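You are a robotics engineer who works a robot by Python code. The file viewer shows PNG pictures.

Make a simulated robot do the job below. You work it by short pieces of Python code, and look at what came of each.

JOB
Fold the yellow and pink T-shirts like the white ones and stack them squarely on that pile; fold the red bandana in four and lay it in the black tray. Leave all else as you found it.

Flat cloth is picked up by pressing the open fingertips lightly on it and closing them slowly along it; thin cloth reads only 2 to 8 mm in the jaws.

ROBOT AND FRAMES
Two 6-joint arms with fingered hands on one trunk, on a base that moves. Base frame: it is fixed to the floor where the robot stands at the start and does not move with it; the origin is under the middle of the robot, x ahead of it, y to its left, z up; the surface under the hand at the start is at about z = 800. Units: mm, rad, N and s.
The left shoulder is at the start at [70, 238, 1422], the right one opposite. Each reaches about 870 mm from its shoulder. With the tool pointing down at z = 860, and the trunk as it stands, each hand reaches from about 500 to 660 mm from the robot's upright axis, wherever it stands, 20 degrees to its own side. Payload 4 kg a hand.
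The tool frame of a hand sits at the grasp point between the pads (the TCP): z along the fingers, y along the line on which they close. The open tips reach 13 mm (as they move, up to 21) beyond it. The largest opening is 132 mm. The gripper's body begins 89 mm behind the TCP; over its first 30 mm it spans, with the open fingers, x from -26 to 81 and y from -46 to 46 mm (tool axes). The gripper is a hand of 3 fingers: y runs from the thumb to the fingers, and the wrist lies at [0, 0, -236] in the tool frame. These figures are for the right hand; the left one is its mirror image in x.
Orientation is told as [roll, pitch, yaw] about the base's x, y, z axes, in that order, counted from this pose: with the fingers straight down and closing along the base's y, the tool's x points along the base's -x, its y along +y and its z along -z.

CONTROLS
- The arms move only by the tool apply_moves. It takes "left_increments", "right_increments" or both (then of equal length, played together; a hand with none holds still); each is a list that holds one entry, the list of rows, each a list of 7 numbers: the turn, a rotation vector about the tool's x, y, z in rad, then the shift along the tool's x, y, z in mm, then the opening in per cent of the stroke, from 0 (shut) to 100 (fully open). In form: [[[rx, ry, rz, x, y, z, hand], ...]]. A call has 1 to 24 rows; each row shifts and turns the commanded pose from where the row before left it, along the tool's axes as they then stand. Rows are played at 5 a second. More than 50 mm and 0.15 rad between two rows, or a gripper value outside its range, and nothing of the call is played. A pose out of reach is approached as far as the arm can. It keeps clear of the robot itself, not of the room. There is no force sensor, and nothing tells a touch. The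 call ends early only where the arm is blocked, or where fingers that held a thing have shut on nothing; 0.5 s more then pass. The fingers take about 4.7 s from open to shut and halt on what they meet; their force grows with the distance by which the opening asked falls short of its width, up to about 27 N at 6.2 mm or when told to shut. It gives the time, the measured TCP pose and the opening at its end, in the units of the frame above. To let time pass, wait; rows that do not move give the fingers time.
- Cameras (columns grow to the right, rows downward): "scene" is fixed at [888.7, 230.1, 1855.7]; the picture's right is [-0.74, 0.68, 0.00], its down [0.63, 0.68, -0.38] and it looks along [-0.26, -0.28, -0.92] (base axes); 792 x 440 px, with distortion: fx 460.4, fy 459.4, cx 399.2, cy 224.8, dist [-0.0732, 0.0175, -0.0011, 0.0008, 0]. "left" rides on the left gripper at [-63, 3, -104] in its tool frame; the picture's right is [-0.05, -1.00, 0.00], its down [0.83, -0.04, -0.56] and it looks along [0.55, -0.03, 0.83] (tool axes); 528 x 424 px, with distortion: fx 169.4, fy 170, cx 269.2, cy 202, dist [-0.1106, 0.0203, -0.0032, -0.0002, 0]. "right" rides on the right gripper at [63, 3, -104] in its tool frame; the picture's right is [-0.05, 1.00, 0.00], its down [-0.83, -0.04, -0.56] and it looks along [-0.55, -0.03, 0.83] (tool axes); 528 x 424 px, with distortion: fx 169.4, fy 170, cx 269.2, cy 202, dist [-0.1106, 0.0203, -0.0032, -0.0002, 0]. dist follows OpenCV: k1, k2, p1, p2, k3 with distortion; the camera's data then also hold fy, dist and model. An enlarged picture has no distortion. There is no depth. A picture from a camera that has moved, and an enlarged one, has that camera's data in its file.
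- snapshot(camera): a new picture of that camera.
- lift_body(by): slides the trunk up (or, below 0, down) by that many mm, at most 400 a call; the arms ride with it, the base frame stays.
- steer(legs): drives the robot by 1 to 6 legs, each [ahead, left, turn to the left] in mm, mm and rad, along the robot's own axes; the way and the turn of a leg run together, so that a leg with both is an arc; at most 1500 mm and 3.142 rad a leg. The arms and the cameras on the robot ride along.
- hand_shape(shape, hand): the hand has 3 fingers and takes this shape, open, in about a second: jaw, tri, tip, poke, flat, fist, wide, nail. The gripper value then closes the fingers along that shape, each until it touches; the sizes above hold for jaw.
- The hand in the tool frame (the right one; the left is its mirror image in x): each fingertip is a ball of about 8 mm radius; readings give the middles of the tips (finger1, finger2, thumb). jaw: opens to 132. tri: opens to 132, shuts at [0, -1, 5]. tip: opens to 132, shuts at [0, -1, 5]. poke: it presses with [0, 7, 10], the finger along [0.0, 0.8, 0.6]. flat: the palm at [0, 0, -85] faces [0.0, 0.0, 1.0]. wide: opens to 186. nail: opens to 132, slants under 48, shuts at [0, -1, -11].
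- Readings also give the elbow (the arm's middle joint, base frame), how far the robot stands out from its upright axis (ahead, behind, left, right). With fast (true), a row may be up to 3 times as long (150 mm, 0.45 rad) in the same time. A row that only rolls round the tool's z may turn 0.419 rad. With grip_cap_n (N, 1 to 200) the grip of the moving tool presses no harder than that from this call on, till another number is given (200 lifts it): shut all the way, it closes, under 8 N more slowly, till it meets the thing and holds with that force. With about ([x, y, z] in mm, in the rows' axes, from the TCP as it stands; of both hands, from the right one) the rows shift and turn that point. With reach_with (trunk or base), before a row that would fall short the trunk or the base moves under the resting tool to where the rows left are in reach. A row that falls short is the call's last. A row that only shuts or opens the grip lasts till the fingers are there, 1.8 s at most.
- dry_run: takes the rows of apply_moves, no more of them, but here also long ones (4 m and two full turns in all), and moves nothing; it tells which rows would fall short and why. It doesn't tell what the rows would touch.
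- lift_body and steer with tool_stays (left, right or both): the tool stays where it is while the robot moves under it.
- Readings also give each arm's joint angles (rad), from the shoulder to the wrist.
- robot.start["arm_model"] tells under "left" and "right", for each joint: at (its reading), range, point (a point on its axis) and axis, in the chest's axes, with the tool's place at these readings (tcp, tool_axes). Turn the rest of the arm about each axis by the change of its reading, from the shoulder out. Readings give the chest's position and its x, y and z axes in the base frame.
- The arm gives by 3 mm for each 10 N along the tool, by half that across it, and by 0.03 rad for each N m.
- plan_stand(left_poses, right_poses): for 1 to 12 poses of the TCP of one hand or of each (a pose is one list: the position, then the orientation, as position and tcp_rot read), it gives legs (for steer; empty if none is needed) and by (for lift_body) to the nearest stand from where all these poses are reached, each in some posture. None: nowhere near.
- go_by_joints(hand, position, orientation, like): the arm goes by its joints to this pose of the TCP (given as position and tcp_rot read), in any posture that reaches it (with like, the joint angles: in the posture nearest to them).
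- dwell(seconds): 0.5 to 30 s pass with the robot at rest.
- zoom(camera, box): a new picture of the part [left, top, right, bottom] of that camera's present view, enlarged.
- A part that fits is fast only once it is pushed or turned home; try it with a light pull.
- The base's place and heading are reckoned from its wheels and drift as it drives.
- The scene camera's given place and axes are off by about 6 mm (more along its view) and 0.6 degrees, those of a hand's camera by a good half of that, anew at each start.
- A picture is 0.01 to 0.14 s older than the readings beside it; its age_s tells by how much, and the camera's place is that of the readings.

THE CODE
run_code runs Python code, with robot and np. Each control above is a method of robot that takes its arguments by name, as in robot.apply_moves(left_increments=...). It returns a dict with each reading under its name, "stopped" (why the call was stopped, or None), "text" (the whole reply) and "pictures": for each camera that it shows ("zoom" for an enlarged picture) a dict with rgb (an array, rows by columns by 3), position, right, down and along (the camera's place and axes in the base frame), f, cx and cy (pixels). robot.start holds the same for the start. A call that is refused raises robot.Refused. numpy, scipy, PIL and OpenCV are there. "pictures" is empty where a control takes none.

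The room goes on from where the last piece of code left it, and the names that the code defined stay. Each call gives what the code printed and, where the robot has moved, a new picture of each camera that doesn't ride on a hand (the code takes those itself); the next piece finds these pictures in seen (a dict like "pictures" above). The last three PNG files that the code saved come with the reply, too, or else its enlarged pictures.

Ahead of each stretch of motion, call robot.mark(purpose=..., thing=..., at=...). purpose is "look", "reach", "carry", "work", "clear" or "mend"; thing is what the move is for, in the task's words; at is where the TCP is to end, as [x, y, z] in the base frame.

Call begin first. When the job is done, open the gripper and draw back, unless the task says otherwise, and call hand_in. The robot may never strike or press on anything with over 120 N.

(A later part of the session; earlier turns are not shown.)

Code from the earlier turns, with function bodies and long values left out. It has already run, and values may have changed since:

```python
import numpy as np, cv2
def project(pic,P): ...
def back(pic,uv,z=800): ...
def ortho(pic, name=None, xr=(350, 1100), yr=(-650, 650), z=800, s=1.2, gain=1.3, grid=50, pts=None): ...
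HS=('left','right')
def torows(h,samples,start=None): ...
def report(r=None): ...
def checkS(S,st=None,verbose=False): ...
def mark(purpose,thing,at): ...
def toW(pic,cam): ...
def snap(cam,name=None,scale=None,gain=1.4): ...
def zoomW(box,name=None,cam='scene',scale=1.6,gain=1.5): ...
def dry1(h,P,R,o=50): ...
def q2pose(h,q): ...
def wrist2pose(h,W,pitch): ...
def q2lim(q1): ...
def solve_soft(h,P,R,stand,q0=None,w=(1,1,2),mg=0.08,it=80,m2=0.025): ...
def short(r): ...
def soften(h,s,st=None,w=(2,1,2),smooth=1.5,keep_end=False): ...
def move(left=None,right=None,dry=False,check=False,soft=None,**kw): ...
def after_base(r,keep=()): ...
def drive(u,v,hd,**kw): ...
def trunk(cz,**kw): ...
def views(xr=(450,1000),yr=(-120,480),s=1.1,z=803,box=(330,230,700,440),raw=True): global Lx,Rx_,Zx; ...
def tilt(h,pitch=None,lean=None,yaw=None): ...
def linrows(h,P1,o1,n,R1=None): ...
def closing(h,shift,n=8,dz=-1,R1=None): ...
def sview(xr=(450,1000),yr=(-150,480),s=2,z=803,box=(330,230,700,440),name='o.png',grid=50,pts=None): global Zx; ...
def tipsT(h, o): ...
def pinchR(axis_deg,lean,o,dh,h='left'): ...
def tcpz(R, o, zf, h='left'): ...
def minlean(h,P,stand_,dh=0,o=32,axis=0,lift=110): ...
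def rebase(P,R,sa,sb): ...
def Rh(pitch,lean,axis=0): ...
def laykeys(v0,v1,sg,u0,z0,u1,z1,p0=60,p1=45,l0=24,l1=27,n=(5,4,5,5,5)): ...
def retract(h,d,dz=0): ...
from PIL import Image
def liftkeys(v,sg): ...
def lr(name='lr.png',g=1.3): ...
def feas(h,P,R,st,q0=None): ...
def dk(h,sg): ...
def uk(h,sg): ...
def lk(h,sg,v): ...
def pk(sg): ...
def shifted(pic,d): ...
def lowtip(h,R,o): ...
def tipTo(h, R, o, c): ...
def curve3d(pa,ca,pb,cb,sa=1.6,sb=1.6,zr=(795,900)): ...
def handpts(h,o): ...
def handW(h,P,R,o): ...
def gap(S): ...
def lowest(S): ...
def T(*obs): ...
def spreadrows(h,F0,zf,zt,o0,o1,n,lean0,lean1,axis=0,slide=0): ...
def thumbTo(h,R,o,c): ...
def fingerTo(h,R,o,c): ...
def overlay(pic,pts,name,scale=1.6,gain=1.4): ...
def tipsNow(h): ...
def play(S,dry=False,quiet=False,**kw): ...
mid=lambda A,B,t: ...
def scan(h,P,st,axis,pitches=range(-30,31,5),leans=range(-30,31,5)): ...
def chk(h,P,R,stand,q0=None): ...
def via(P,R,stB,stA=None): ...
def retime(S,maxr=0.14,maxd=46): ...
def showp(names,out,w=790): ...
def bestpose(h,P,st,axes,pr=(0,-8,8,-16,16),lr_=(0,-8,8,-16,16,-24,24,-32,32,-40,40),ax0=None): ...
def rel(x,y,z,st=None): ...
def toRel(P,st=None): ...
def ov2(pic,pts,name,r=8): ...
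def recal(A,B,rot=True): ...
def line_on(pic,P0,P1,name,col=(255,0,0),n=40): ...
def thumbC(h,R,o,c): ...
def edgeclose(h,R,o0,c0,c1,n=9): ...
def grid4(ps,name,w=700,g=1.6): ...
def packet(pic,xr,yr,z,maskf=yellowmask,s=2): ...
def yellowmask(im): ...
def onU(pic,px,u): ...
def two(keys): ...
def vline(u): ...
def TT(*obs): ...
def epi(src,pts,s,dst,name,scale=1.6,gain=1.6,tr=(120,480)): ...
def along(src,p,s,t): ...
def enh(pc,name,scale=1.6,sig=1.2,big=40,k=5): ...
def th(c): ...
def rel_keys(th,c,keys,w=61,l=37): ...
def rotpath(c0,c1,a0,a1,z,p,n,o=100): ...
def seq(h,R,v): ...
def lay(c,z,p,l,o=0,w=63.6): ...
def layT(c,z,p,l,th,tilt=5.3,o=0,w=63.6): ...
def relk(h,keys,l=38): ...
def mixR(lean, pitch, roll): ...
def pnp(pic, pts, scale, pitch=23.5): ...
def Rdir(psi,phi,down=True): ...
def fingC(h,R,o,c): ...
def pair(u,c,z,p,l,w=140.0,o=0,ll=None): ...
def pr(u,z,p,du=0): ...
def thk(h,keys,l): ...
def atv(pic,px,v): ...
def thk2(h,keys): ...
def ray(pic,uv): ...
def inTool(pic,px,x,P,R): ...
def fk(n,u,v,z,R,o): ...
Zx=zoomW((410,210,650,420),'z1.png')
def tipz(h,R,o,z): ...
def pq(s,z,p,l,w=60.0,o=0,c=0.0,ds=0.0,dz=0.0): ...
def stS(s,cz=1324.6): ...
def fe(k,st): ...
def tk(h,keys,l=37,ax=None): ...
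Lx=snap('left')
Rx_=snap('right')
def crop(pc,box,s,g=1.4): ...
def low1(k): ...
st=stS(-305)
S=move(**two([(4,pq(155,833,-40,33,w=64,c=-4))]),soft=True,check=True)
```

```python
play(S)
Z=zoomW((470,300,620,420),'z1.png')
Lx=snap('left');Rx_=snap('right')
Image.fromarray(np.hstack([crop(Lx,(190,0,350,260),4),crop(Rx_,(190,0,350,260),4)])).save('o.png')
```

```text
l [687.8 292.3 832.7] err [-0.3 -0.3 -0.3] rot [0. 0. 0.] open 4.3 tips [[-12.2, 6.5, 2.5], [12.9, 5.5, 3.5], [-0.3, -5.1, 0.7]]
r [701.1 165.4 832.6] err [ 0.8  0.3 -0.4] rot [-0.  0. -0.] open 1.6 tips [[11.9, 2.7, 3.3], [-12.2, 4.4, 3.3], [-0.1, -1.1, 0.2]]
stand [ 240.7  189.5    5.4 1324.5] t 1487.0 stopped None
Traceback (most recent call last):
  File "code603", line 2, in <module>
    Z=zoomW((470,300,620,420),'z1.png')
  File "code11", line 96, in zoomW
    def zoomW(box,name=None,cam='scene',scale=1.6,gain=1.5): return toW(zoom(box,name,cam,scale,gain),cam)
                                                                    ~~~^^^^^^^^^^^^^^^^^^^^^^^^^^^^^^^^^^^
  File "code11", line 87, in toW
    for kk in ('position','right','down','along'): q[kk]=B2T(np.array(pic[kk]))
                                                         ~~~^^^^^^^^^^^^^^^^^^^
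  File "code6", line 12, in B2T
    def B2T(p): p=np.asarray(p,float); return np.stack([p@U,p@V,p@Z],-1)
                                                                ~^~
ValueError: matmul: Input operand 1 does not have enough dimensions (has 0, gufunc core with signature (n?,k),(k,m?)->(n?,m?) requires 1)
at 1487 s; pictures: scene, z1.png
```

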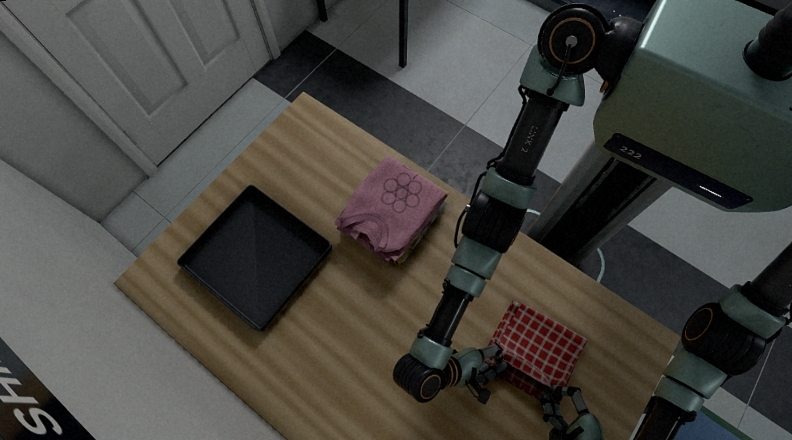

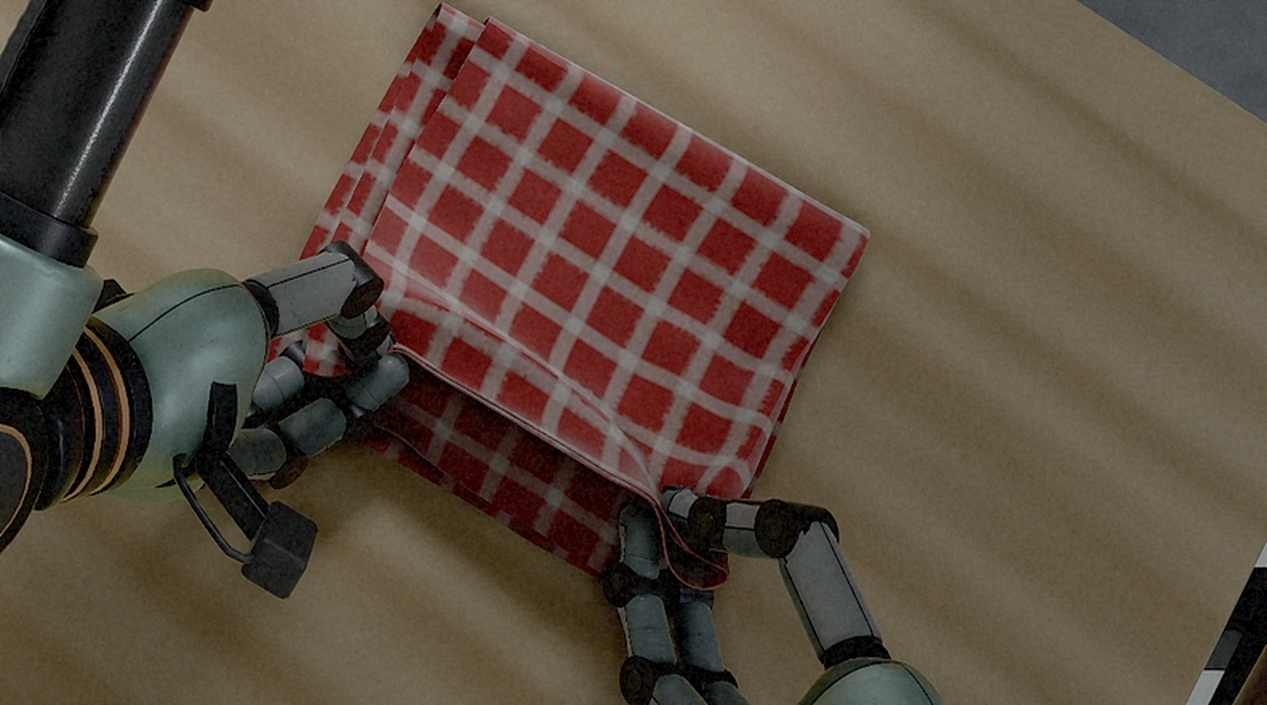

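```python
Z=np.array([0,0,1.])
Lx=snap('left');Rx_=snap('right')
Image.fromarray(np.hstack([crop(Lx,(170,0,330,260),4),crop(Rx_,(200,0,360,260),4)])).save('c.png')
views(xr=(460,780),yr=(60,400),s=1.9,z=808,box=(500,330,580,405),raw=False)
```

```text
at 1487 s; pictures: c.png, z1.png, o.png
```

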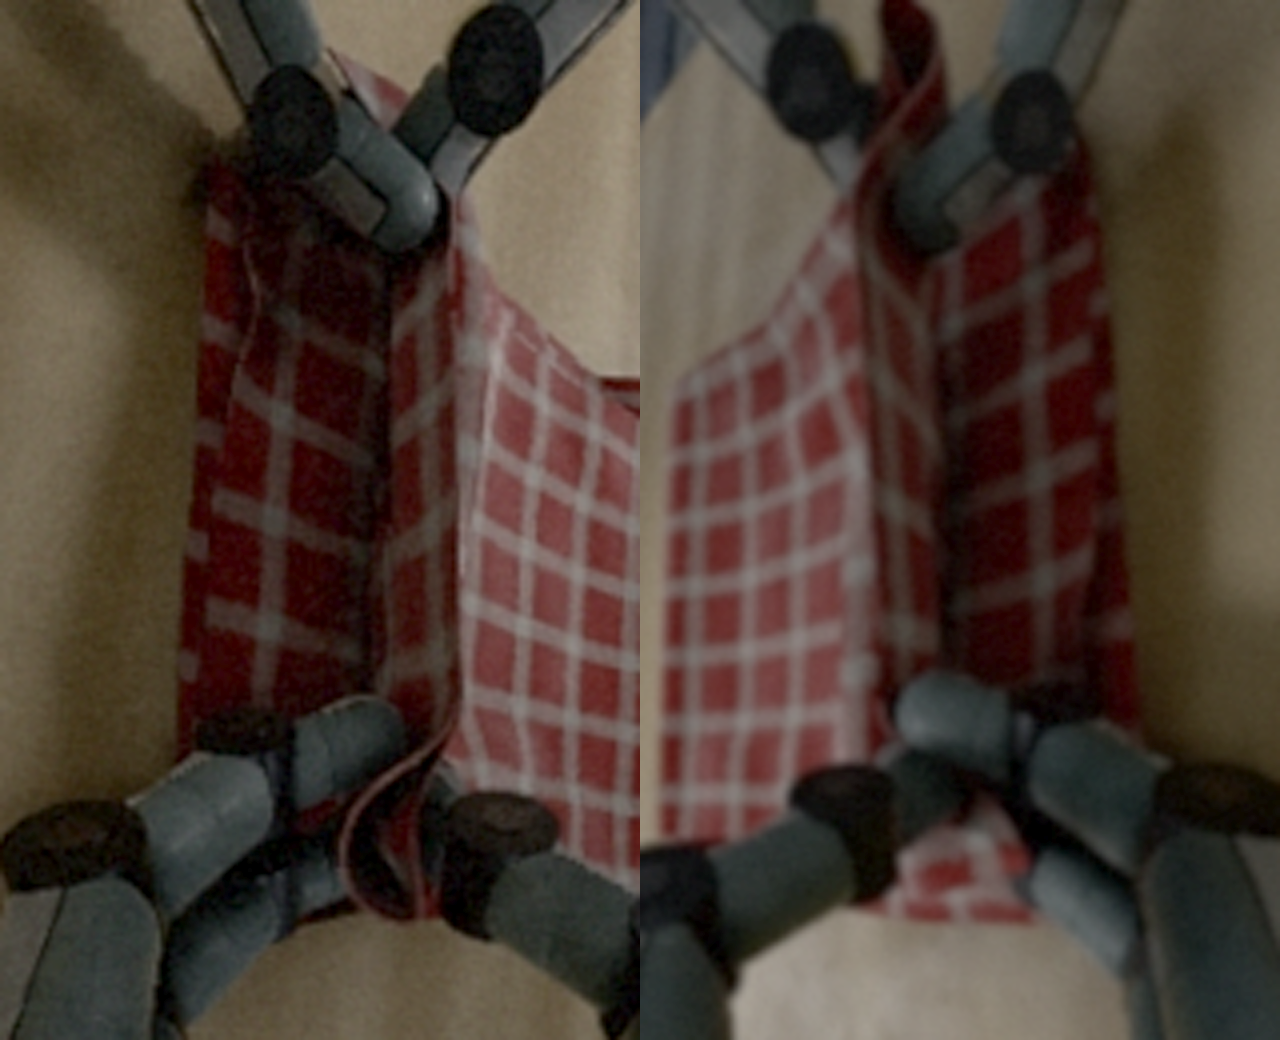

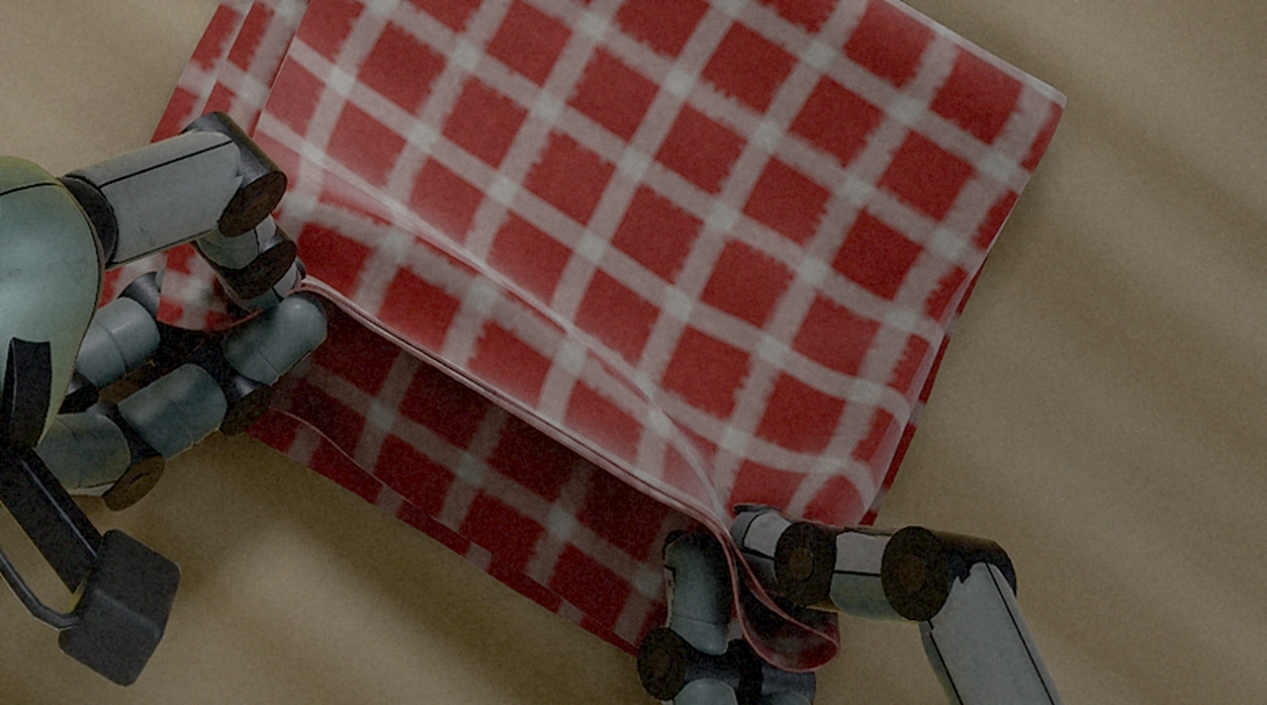

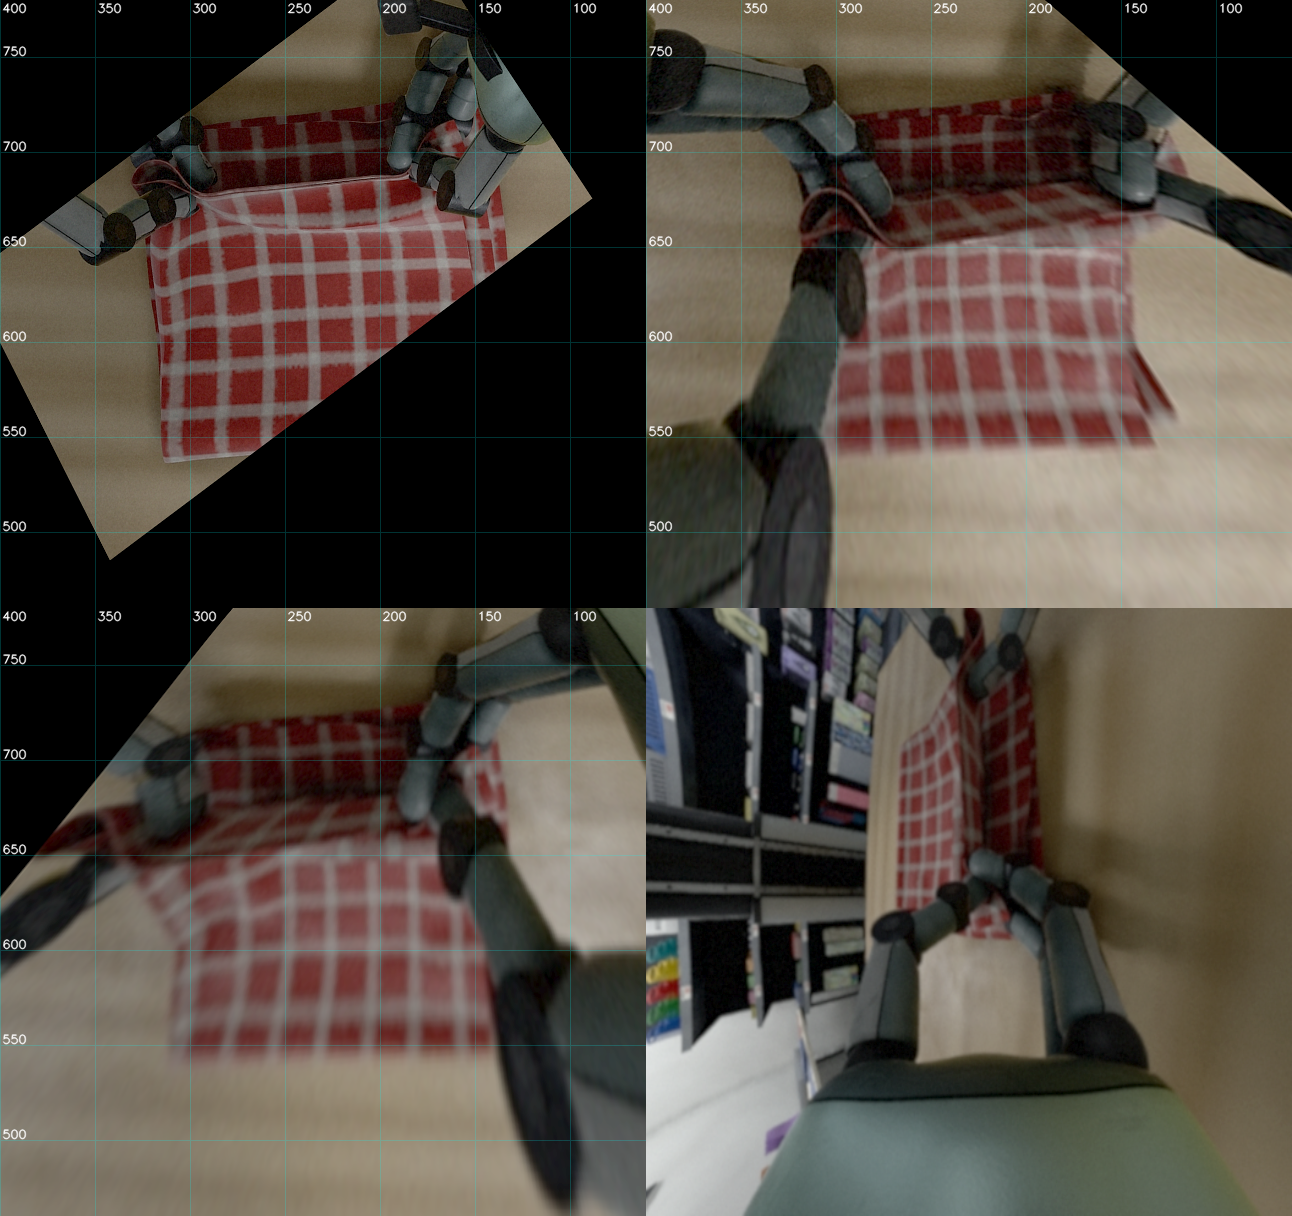

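```python
ZL=zoomW((230,20,350,220),'zl.png',cam='left',scale=1.3)
ZR=zoomW((190,20,310,220),'zr.png',cam='right',scale=1.3)
print(ZL['position'],ZR['position'],Zx['position'],ZL['rgb'].shape)
```

```text
[768.36 306.49 921.6 ] [783.44 166.22 922.5 ] [ 915.75   64.63 1855.7 ] (425, 528, 3)
at 1487 s; pictures: zl.png, zr.png
```

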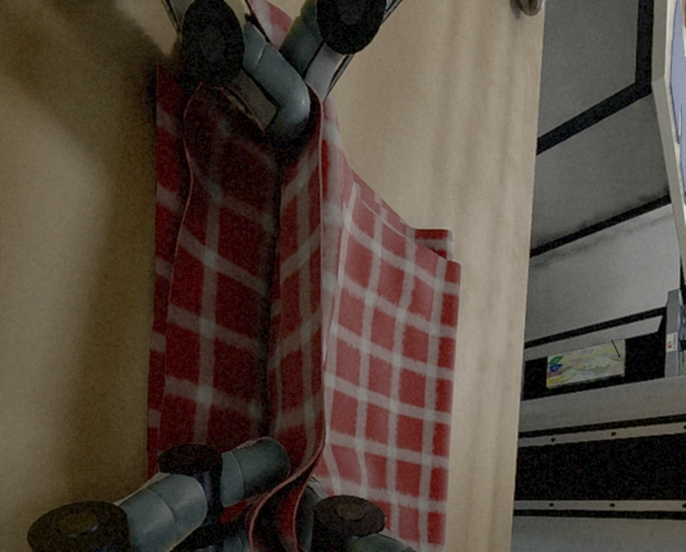

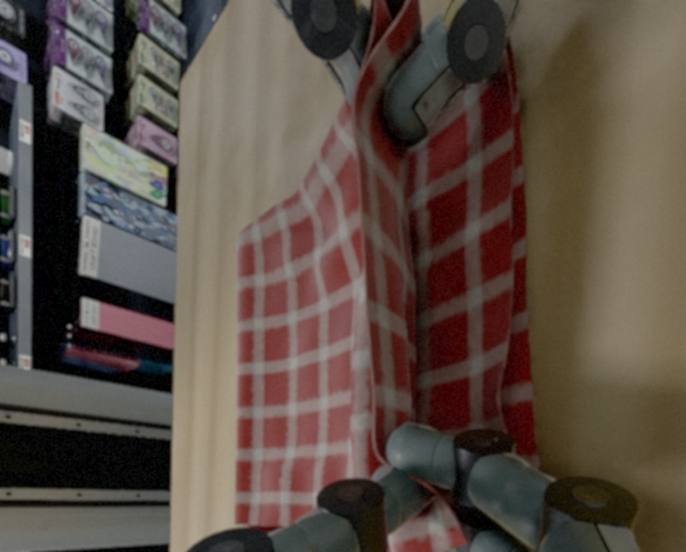

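```python
keys=[(3,pq(157,834,-40,33,w=64,c=-4,o=10)),(4,pq(180,836,-34,33,w=64,c=-4,o=14)),(3,pq(200,850,-24,33,w=65,c=-4,o=20)),(2,pq(205,880,-16,34,w=70,c=-4,o=26))]
S=move(**two(keys),soft=True,check=True)
print(lowest(S),gap(S))
mark('clear','red bandana',keys[-1][1]['left'][0])
play(S)
views(xr=(460,780),yr=(60,400),s=1.9,z=808,box=(450,260,640,430),raw=False)
```

```text
left rows 12 max step 16.2 0.081 max dq 0.16 margin (np.float64(0.1), 3, [0.65, -0.08, 0.0, 0.68, 0.6, -1.91, 0.31])
right rows 12 max step 16.2 0.081 max dq 0.16 margin (np.float64(0.09), 2, [0.66, -0.06, 0.0, 0.65, 0.62, -1.91, 0.3])
{'left': [810, 809, 808, 808, 808, 809, 809, 811, 816, 823, 840, 855], 'right': [809, 809, 808, 808, 808, 809, 809, 812, 816, 823, 840, 855]} [86, 86, 86, 86, 86, 86, 86, 87, 87, 88, 93, 99]
l [736.9 303.5 880.1] err [-0.3  0.1  0.1] rot [ 0. -0. -0.] open 33.5 tips [[-12.4, 24.7, 5.4], [11.3, 25.2, 5.9], [0.0, -26.0, 3.9]]
r [750.5 163.8 880.2] err [-0.2 -0.2  0.2] rot [-0. -0.  0.] open 34.3 tips [[11.4, 25.1, 4.7], [-12.0, 25.0, 4.7], [0.9, -25.8, 3.8]]
stand [ 240.7  189.5    5.4 1324.5] t 1490.0 stopped None
at 1490 s; pictures: scene, z1.png, o.png
```

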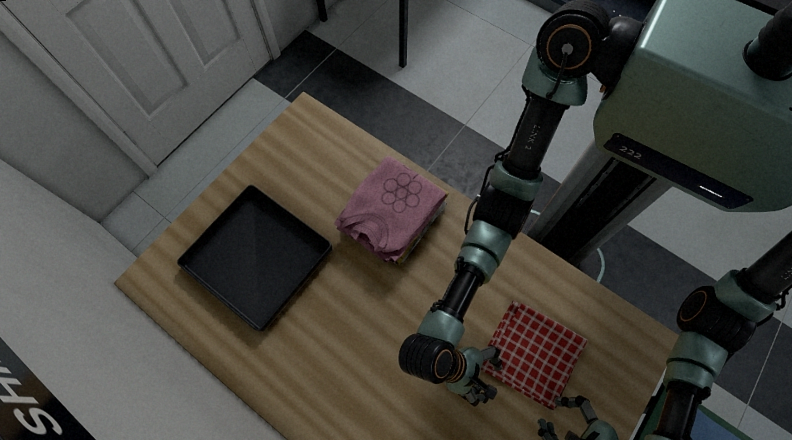

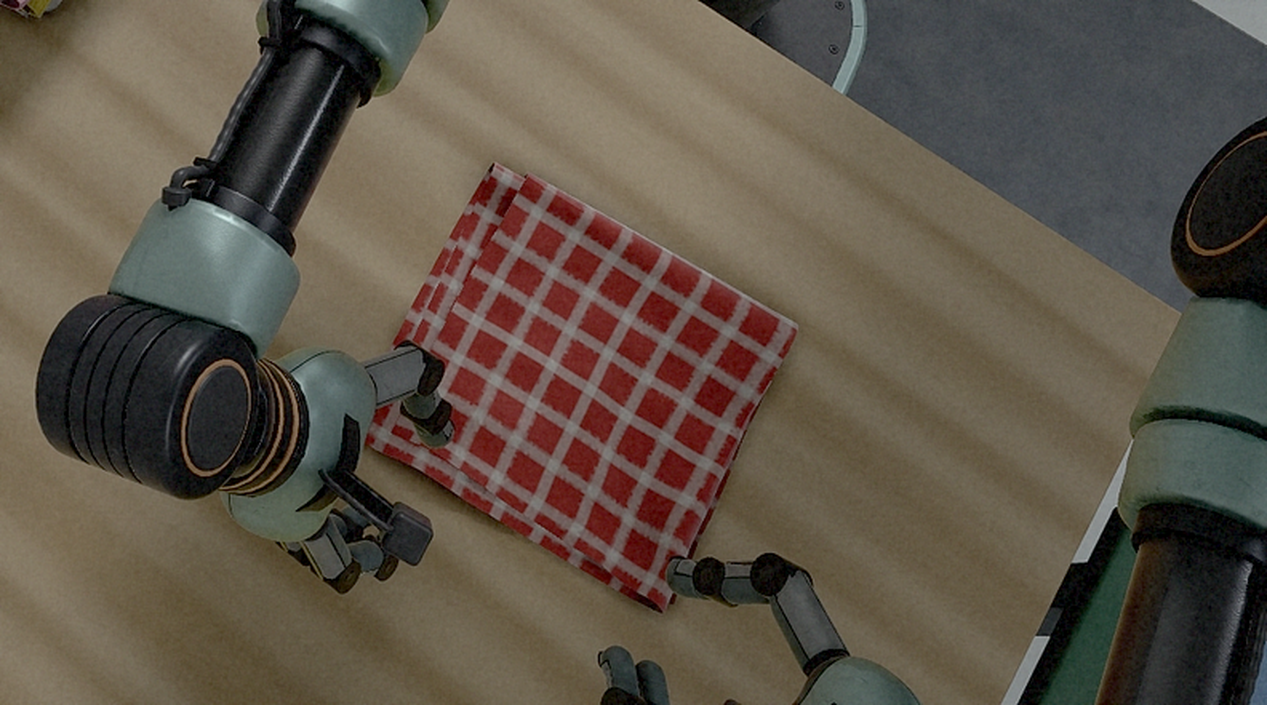

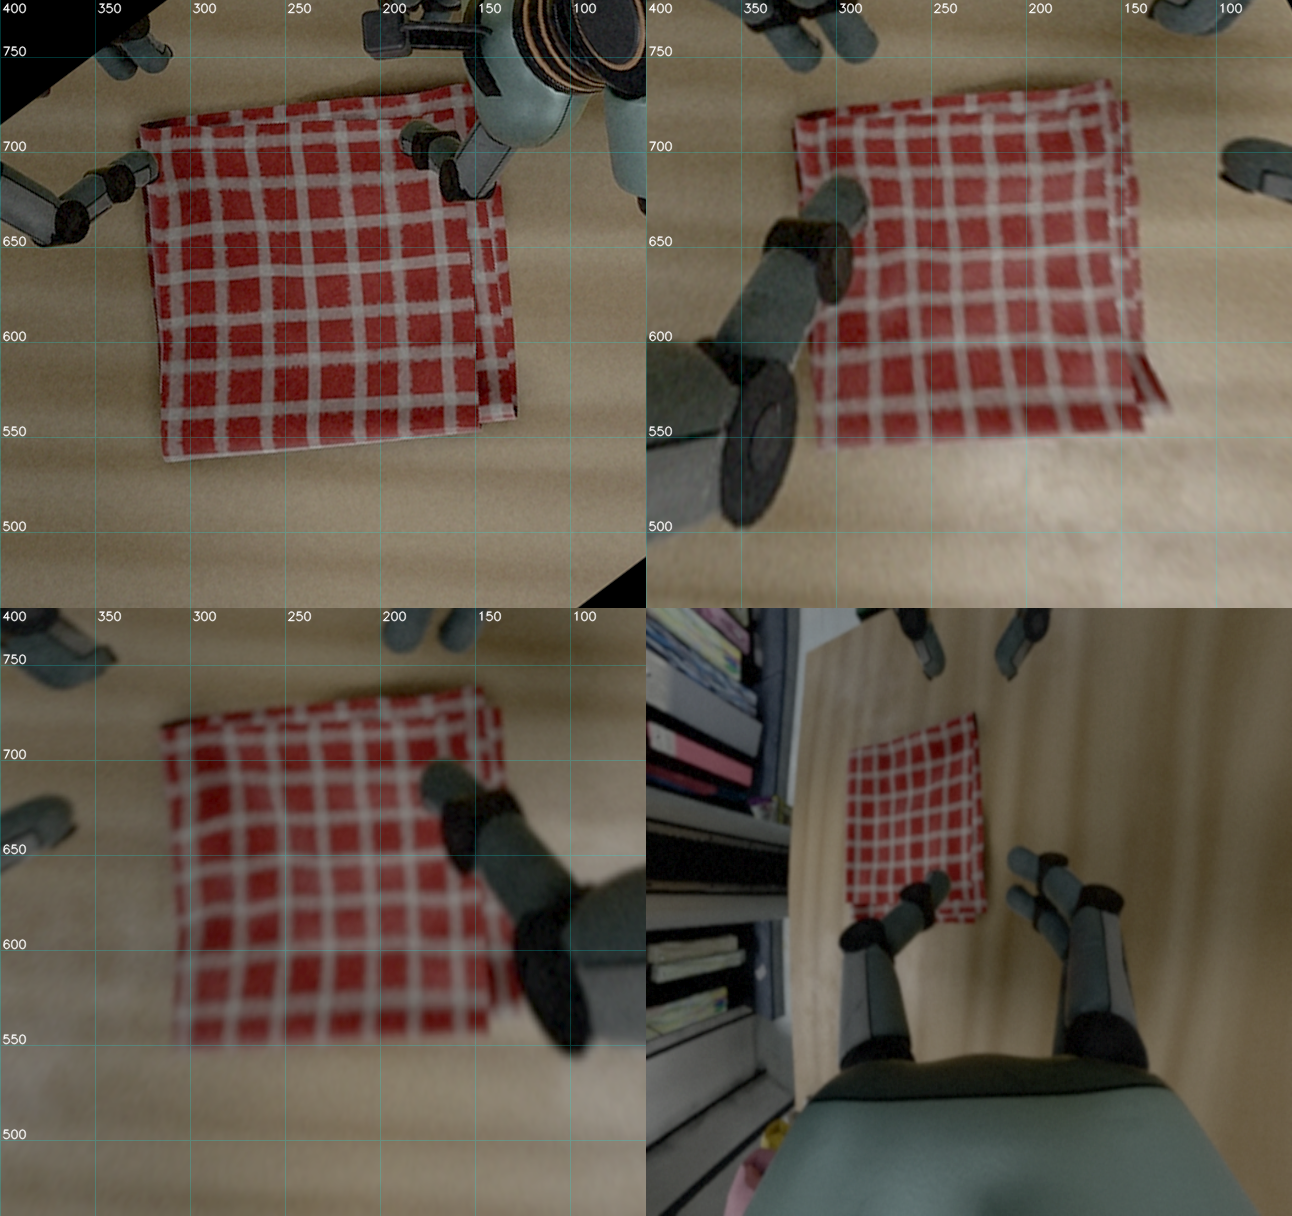

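```python
Zq=zoomW((450,300,640,440),None)
overlay(Zq,list(tipsNow('left'))+list(tipsNow('right')),'ov.png')
Zt=zoomW((150,165,360,345),'zt.png',gain=2.2)
ortho(Zt,'ot.png',xr=(660,1020),yr=(-620,-240),z=845,s=2.6,gain=2.4)
for h in HS:
    W=handW(h,np.zeros(3),np.eye(3),6)
    if h=='right': print(np.round(np.c_[W[0],W[1]]).astype(int).tolist())
```

```text
[[12, 11, 5, 8], [12, 22, -12, 9], [12, 32, -28, 11], [12, 40, -48, 12], [12, 37, -70, 12], [12, 34, -90, 12], [-12, 11, 5, 8], [-12, 22, -12, 9], [-12, 32, -28, 11], [-12, 40, -48, 12], [-12, 37, -70, 12], [-12, 34, -90, 12], [0, -11, 5, 8], [0, -22, -12, 9], [0, -32, -28, 11], [0, -40, -48, 12], [0, -37, -70, 12], [0, -34, -90, 12], [-5, -22, -110, 26], [-5, 0, -110, 26], [-5, 22, -110, 26], [5, -22, -110, 26], [5, 0, -110, 26], [5, 22, -110, 26], [0, 0, -140, 42], [0, 0, -170, 42], [0, 0, -200, 42], [0, 0, -236, 62], [66, 3, -106, 18], [42, 3, -112, 12]]
at 1490 s; pictures: ov.png, zt.png, ot.png
```

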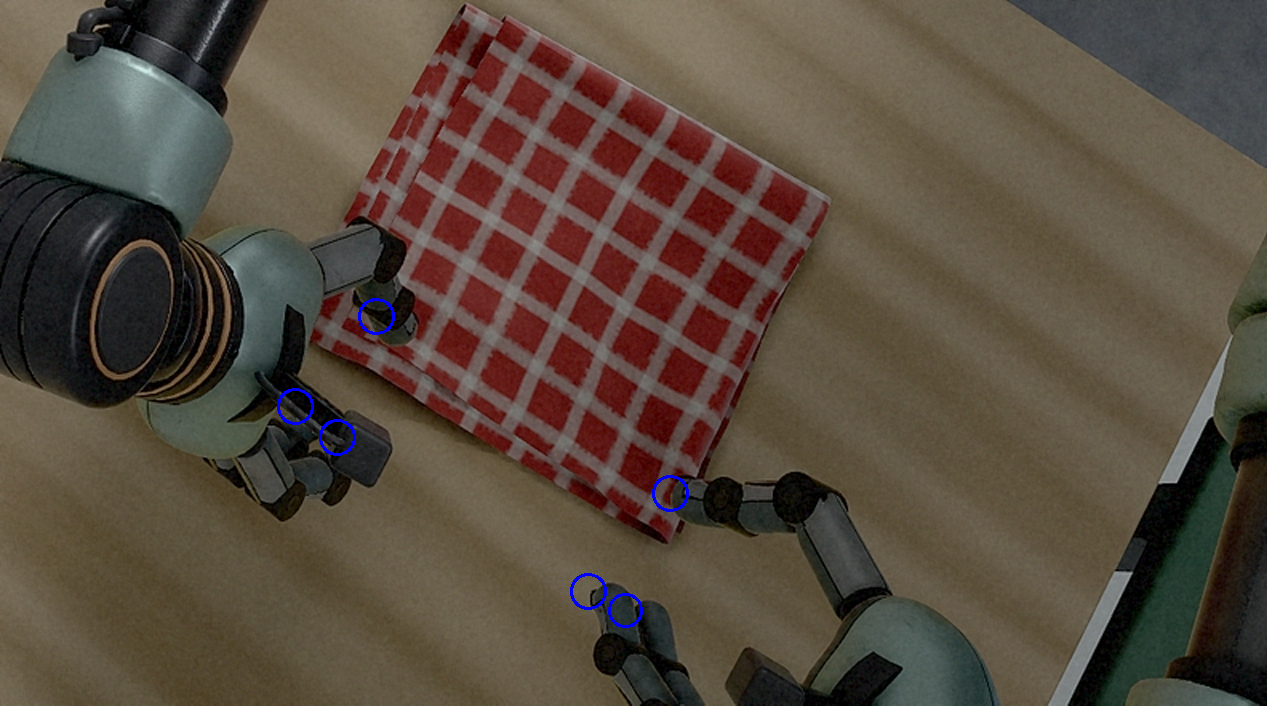

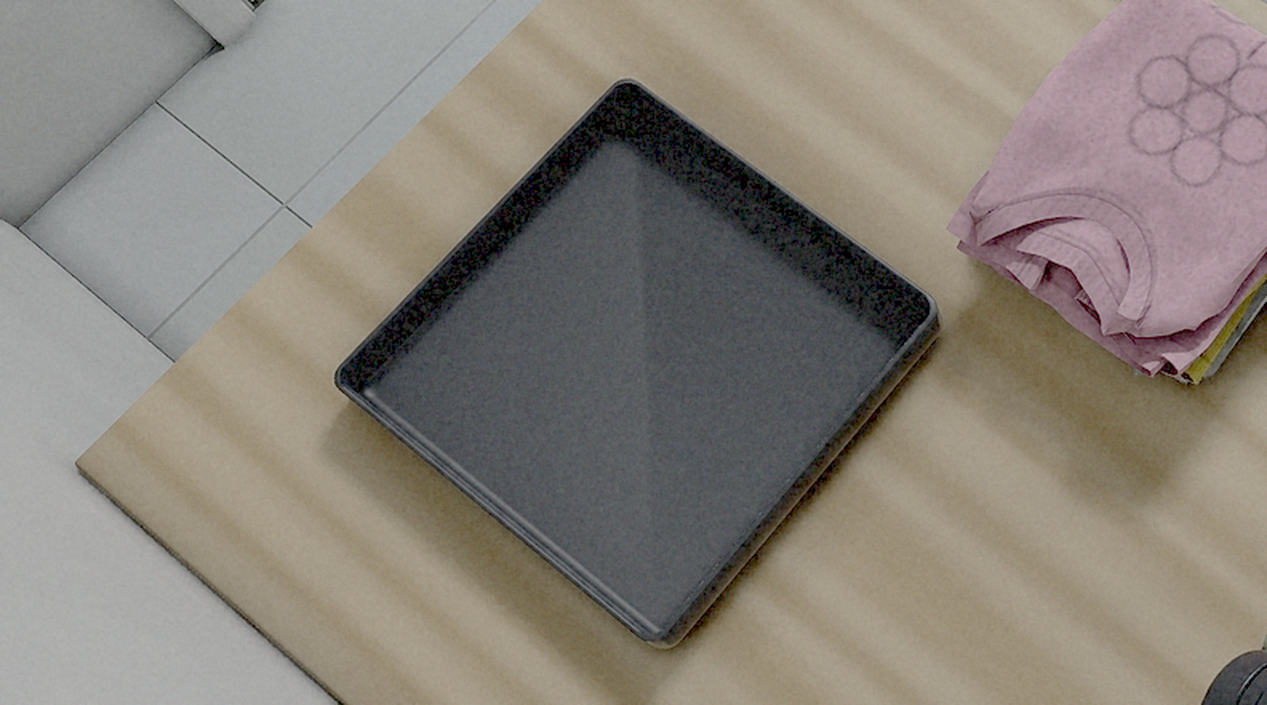

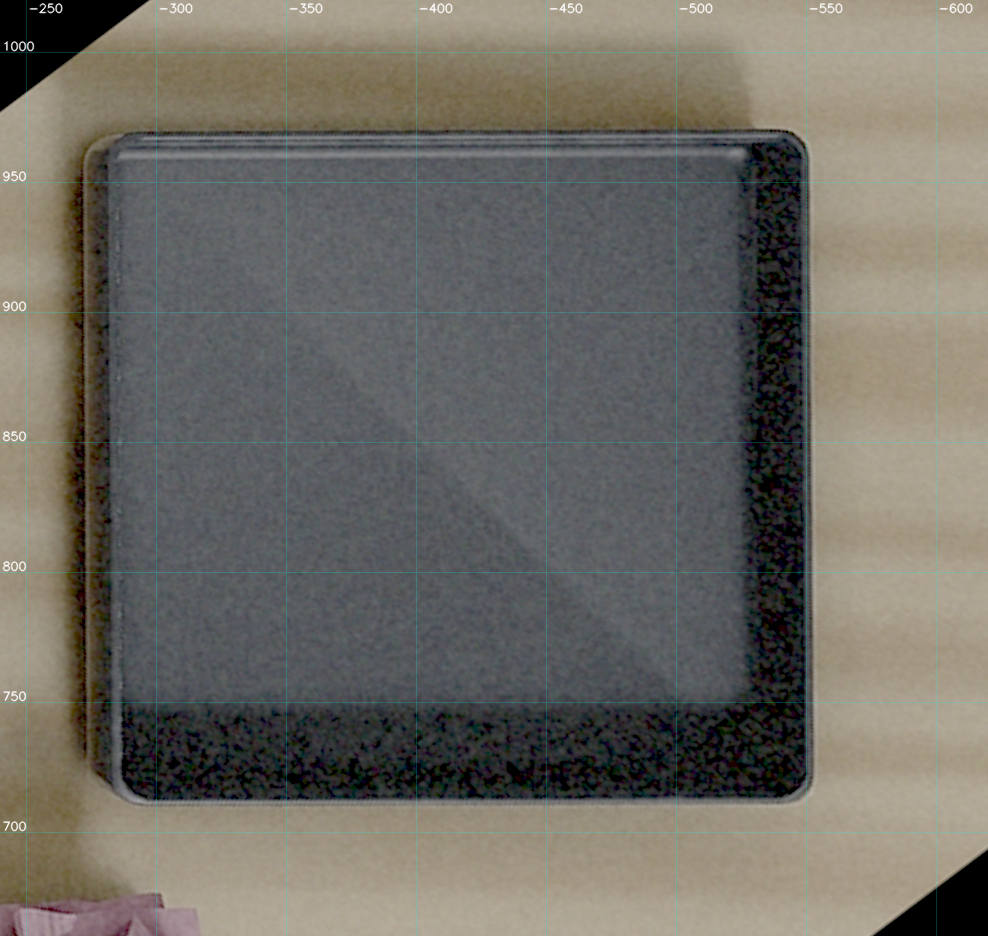

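```python
tl=tipsNow('left'); tr=tipsNow('right')
A=[tl[2],tl[0],tl[1],tr[2]]
print(np.round(A))
px=[(688,495),(610,602),(652,618),(400,328)]
# order left fingers by predicted pixel
pp=[project(Zq,np.array([a]))[0]*1.6 if np.ndim(project(Zq,np.array([a])))==2 else project(Zq,a)*1.6 for a in A]; print(np.round(pp))
if pp[1][0]>pp[2][0]: px[1],px[2]=px[2],px[1]
B=[back(Zq,np.array(p)/1.6,a[2])[0] for p,a in zip(px,A)]
print(np.round(np.array(B)-np.array(A),1))
recal(A,B,rot=False); report()
FR={'O':(546.5,231),'a':6.2}
def tipsP(h,k):
    P,R,o=k[h]; return P+tipsT(h,o*1.32)@R.T
for l in (31,35,40):
  for p in (5,7,9,11):
    k=pq(48,820,p,l,w=55,o=25); print(l,p,np.round(tipsP('left',k)[:,2],1),end=' | ')
  print()
for l,p in ((31,8),(35,9),(40,10)):
    print(l,p,[ (x,fe(pq(48,816,p,l,w=55,o=25),stS(48-x))) for x in (340,360,380,400,420,450,500,550,580,600,620,640)])
```

```text
[[711. 299. 884.]
 [762. 293. 876.]
 [757. 312. 862.]
 [725. 164. 885.]]
[[670. 494.]
 [588. 591.]
 [625. 610.]
 [376. 317.]]
[[-4.1  6.2  0. ]
 [-2.   9.2  0. ]
 [-4.1 10.3 -0. ]
 [-2.3 10.6  0. ]]
recal 0.0 [-3.1  9.1] res [[1.0, 2.9], [-1.2, -0.1], [1.0, -1.2], [-0.8, -1.5]]
l [733.8 312.5 880.1] err [-0.3  0.1  0.1] rot [ 0. -0. -0.] open 33.5 tips [[-12.4, 24.7, 5.4], [11.3, 25.2, 5.9], [0.0, -26.0, 3.9]]
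r [747.4 172.9 880.2] err [-0.2 -0.2  0.2] rot [-0. -0.  0.] open 34.3 tips [[11.4, 25.1, 4.7], [-12.0, 25.0, 4.7], [0.9, -25.8, 3.8]]
stand [ 237.6  198.6    5.4 1324.5] t 1490.0 stopped None
31 5 [811.6 824.  814.7] | 31 7 [812.5 824.8 813.9] | 31 9 [813.4 825.7 813. ] | 31 11 [814.4 826.5 812.2] | 
35 5 [811.1 824.8 814.9] | 35 7 [812.  825.7 814. ] | 35 9 [812.9 826.5 813.1] | 35 11 [813.9 827.4 812.3] | 
40 5 [810.6 825.9 815.1] | 40 7 [811.5 826.8 814.2] | 40 9 [812.4 827.6 813.3] | 40 11 [813.3 828.4 812.5] | 
31 8 [(340, 0), (360, 0), (380, 0), (400, 0), (420, 0), (450, 0), (500, 0), (550, 1), (580, 1), (600, 1), (620, 1), (640, 1)]
35 9 [(340, 0), (360, 0), (380, 0), (400, 0), (420, 0), (450, 0), (500, 1), (550, 1), (580, 1), (600, 1), (620, 1), (640, 1)]
40 10 [(340, 1), (360, 1), (380, 1), (400, 1), (420, 1), (450, 1), (500, 1), (550, 1), (580, 1), (600, 1), (620, 1), (640, 1)]
at 1490 s; pictures: none, as the robot has not moved
```

```python
vc=228.
def ogk(h,vc,w=57):
    s=1 if h=='left' else -1
    return tk(h,[(1,345,vc+s*w,776,68,48),(1,383,vc+s*w,774,68,44),(1,387,vc+s*w,795,68,34),(1,389,vc+s*w,810,68,24),(1,392,vc+s*w,812,68,6)],ax=0)
for ub in (10,-5,-15,-30,-45,-55):
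    st=[ub,vc,0,1324.6]
    print(ub,[[int(feas(h,k[1],k[2],st)) for k in ogk(h,vc)] for h in HS], fe(pq(48,816,9.5,40,w=55,o=25),st), [np.round(chk(h,ogk(h,vc)[0][1],ogk(h,vc)[0][2],st)[0],2).tolist() for h in ['left']])
print(np.round([k[1] for k in ogk('left',vc)]))
```

```text
10 [[1, 1, 1, 1, 1], [1, 1, 1, 1, 1]] 1 [[-0.64, -0.12, 0.0, 1.72, 1.58, -0.67, -1.73]]
-5 [[1, 1, 1, 1, 1], [1, 1, 1, 1, 1]] 1 [[-0.6, -0.12, 0.0, 1.71, 1.55, -0.67, -1.69]]
-15 [[1, 1, 1, 1, 1], [1, 1, 1, 1, 1]] 1 [[-0.57, -0.12, 0.0, 1.69, 1.54, -0.66, -1.67]]
-30 [[1, 1, 1, 1, 1], [1, 1, 1, 1, 1]] 0 [[-0.53, -0.11, 0.0, 1.68, 1.51, -0.66, -1.64]]
-45 [[1, 1, 1, 1, 1], [1, 1, 1, 1, 1]] 0 [[-0.49, -0.11, 0.0, 1.65, 1.49, -0.66, -1.6]]
-55 [[1, 1, 1, 1, 1], [1, 1, 1, 1, 1]] 0 [[-0.46, -0.11, 0.0, 1.64, 1.47, -0.65, -1.59]]
[[355. 287. 807.]
 [392. 287. 804.]
 [394. 287. 820.]
 [394. 287. 830.]
 [394. 287. 824.]]
at 1490 s; pictures: none, as the robot has not moved
```

```python
mark('reach','red bandana',(490,290,880))
r=drive(-15,228,0)
Zq=zoomW((430,230,640,400),None)
overlay(Zq,list(tipsNow('left'))+list(tipsNow('right')),'ov.png')
print(np.round([project(Zq,a)*1.6 for a in list(tipsNow('left'))+list(tipsNow('right'))]).reshape(-1,2))
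```

```text
l [488.8 296.6 880.2] err [0. 0. 0.] rot [0. 0. 0.] open 33.8 tips [[-12.4, 24.7, 5.4], [11.3, 25.2, 5.9], [0.0, -26.0, 3.9]]
r [489.4 156.5 879.9] err [0. 0. 0.] rot [0. 0. 0.] open 34.3 tips [[11.4, 25.1, 4.7], [-12.0, 25.0, 4.7], [0.9, -25.8, 3.8]]
stand [ -16.3  225.3    0.3 1324.5] t 1492.5 stopped None
[[861. 358.]
 [887. 380.]
 [930. 292.]
 [671. 233.]
 [637. 213.]
 [707. 147.]]
at 1492 s; pictures: scene, ov.png
```

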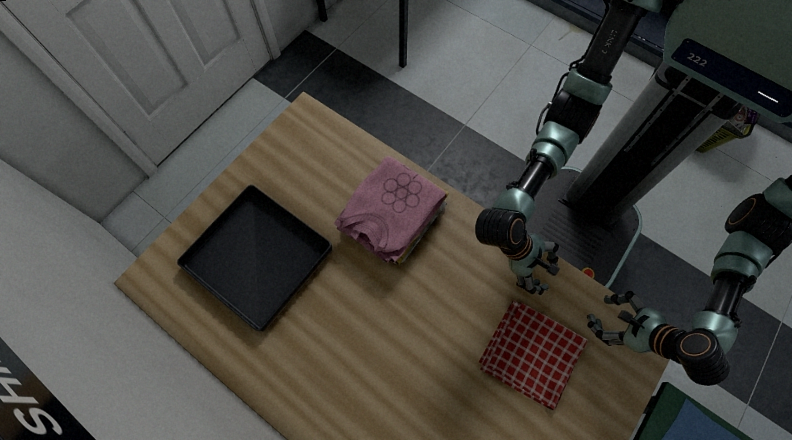

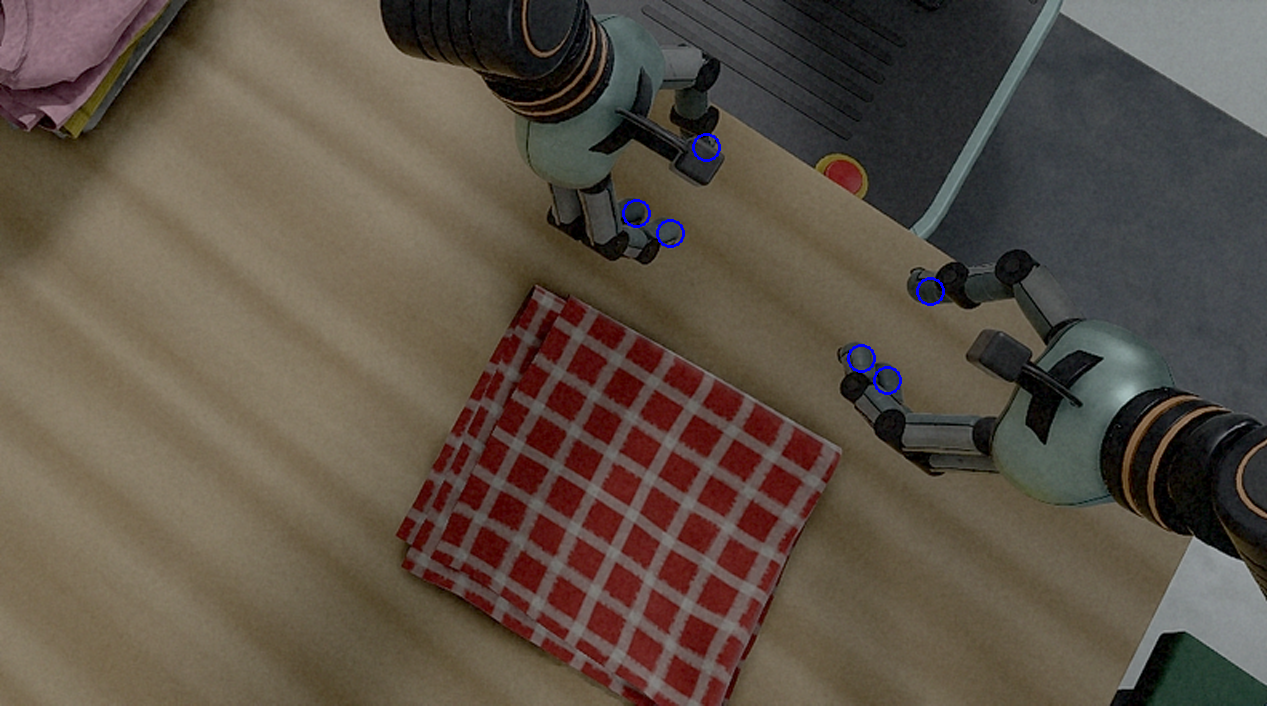

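```python
keys=[(4,pq(25,858,3,39,w=58,o=25)),(3,pq(48,830,9.5,40,w=55,o=25)),(3,pq(48,816.3,9.5,40,w=55,o=25))]
S=move(**two(keys),soft=True,check=True)
print(lowest(S),gap(S))
mark('reach','red bandana',keys[-1][1]['left'][0])
play(S)
print([np.round(tipsNow(h),1).tolist() for h in HS])
views(xr=(440,760),yr=(60,400),s=1.9,z=808,box=(450,260,640,430),raw=False)
```

```text
left rows 10 max step 24.1 0.11 max dq 0.12 margin (np.float64(0.11), 0, [0.48, -0.08, 0.0, 1.22, 0.57, -1.83, 0.24])
right rows 10 max step 28.3 0.108 max dq 0.12 margin (np.float64(0.12), 0, [0.51, -0.08, 0.0, 1.17, 0.57, -1.84, 0.2])
{'left': [853, 849, 845, 840, 832, 823, 814, 808, 803, 800], 'right': [852, 849, 845, 840, 832, 823, 814, 808, 803, 800]} [94, 87, 80, 75, 72, 70, 69, 69, 69, 69]
l [587.5 290.8 818.3] err [-0.8 -0.1  2. ] rot [-0.  0.  0.] open 32.1 tips [[-12.4, 24.7, 5.4], [11.3, 25.2, 5.9], [-0.1, -25.1, 3.5]]
r [600.5 181.7 818.9] err [0.3 0.1 2.6] rot [ 0. -0. -0.] open 32.7 tips [[11.5, 23.7, 4.7], [-11.9, 23.3, 5.0], [-0.4, -25.5, 3.5]]
stand [ -16.3  225.3    0.3 1324.7] t 1495.0 stopped None
[[[612.5, 280.5, 826.2], [613.6, 298.6, 810.8], [563.5, 285.8, 811.6]], [[621.9, 195.8, 826.6], [625.8, 178.4, 811.5], [575.8, 181.0, 811.8]]]
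at 1495 s; pictures: scene, z1.png, o.png
```

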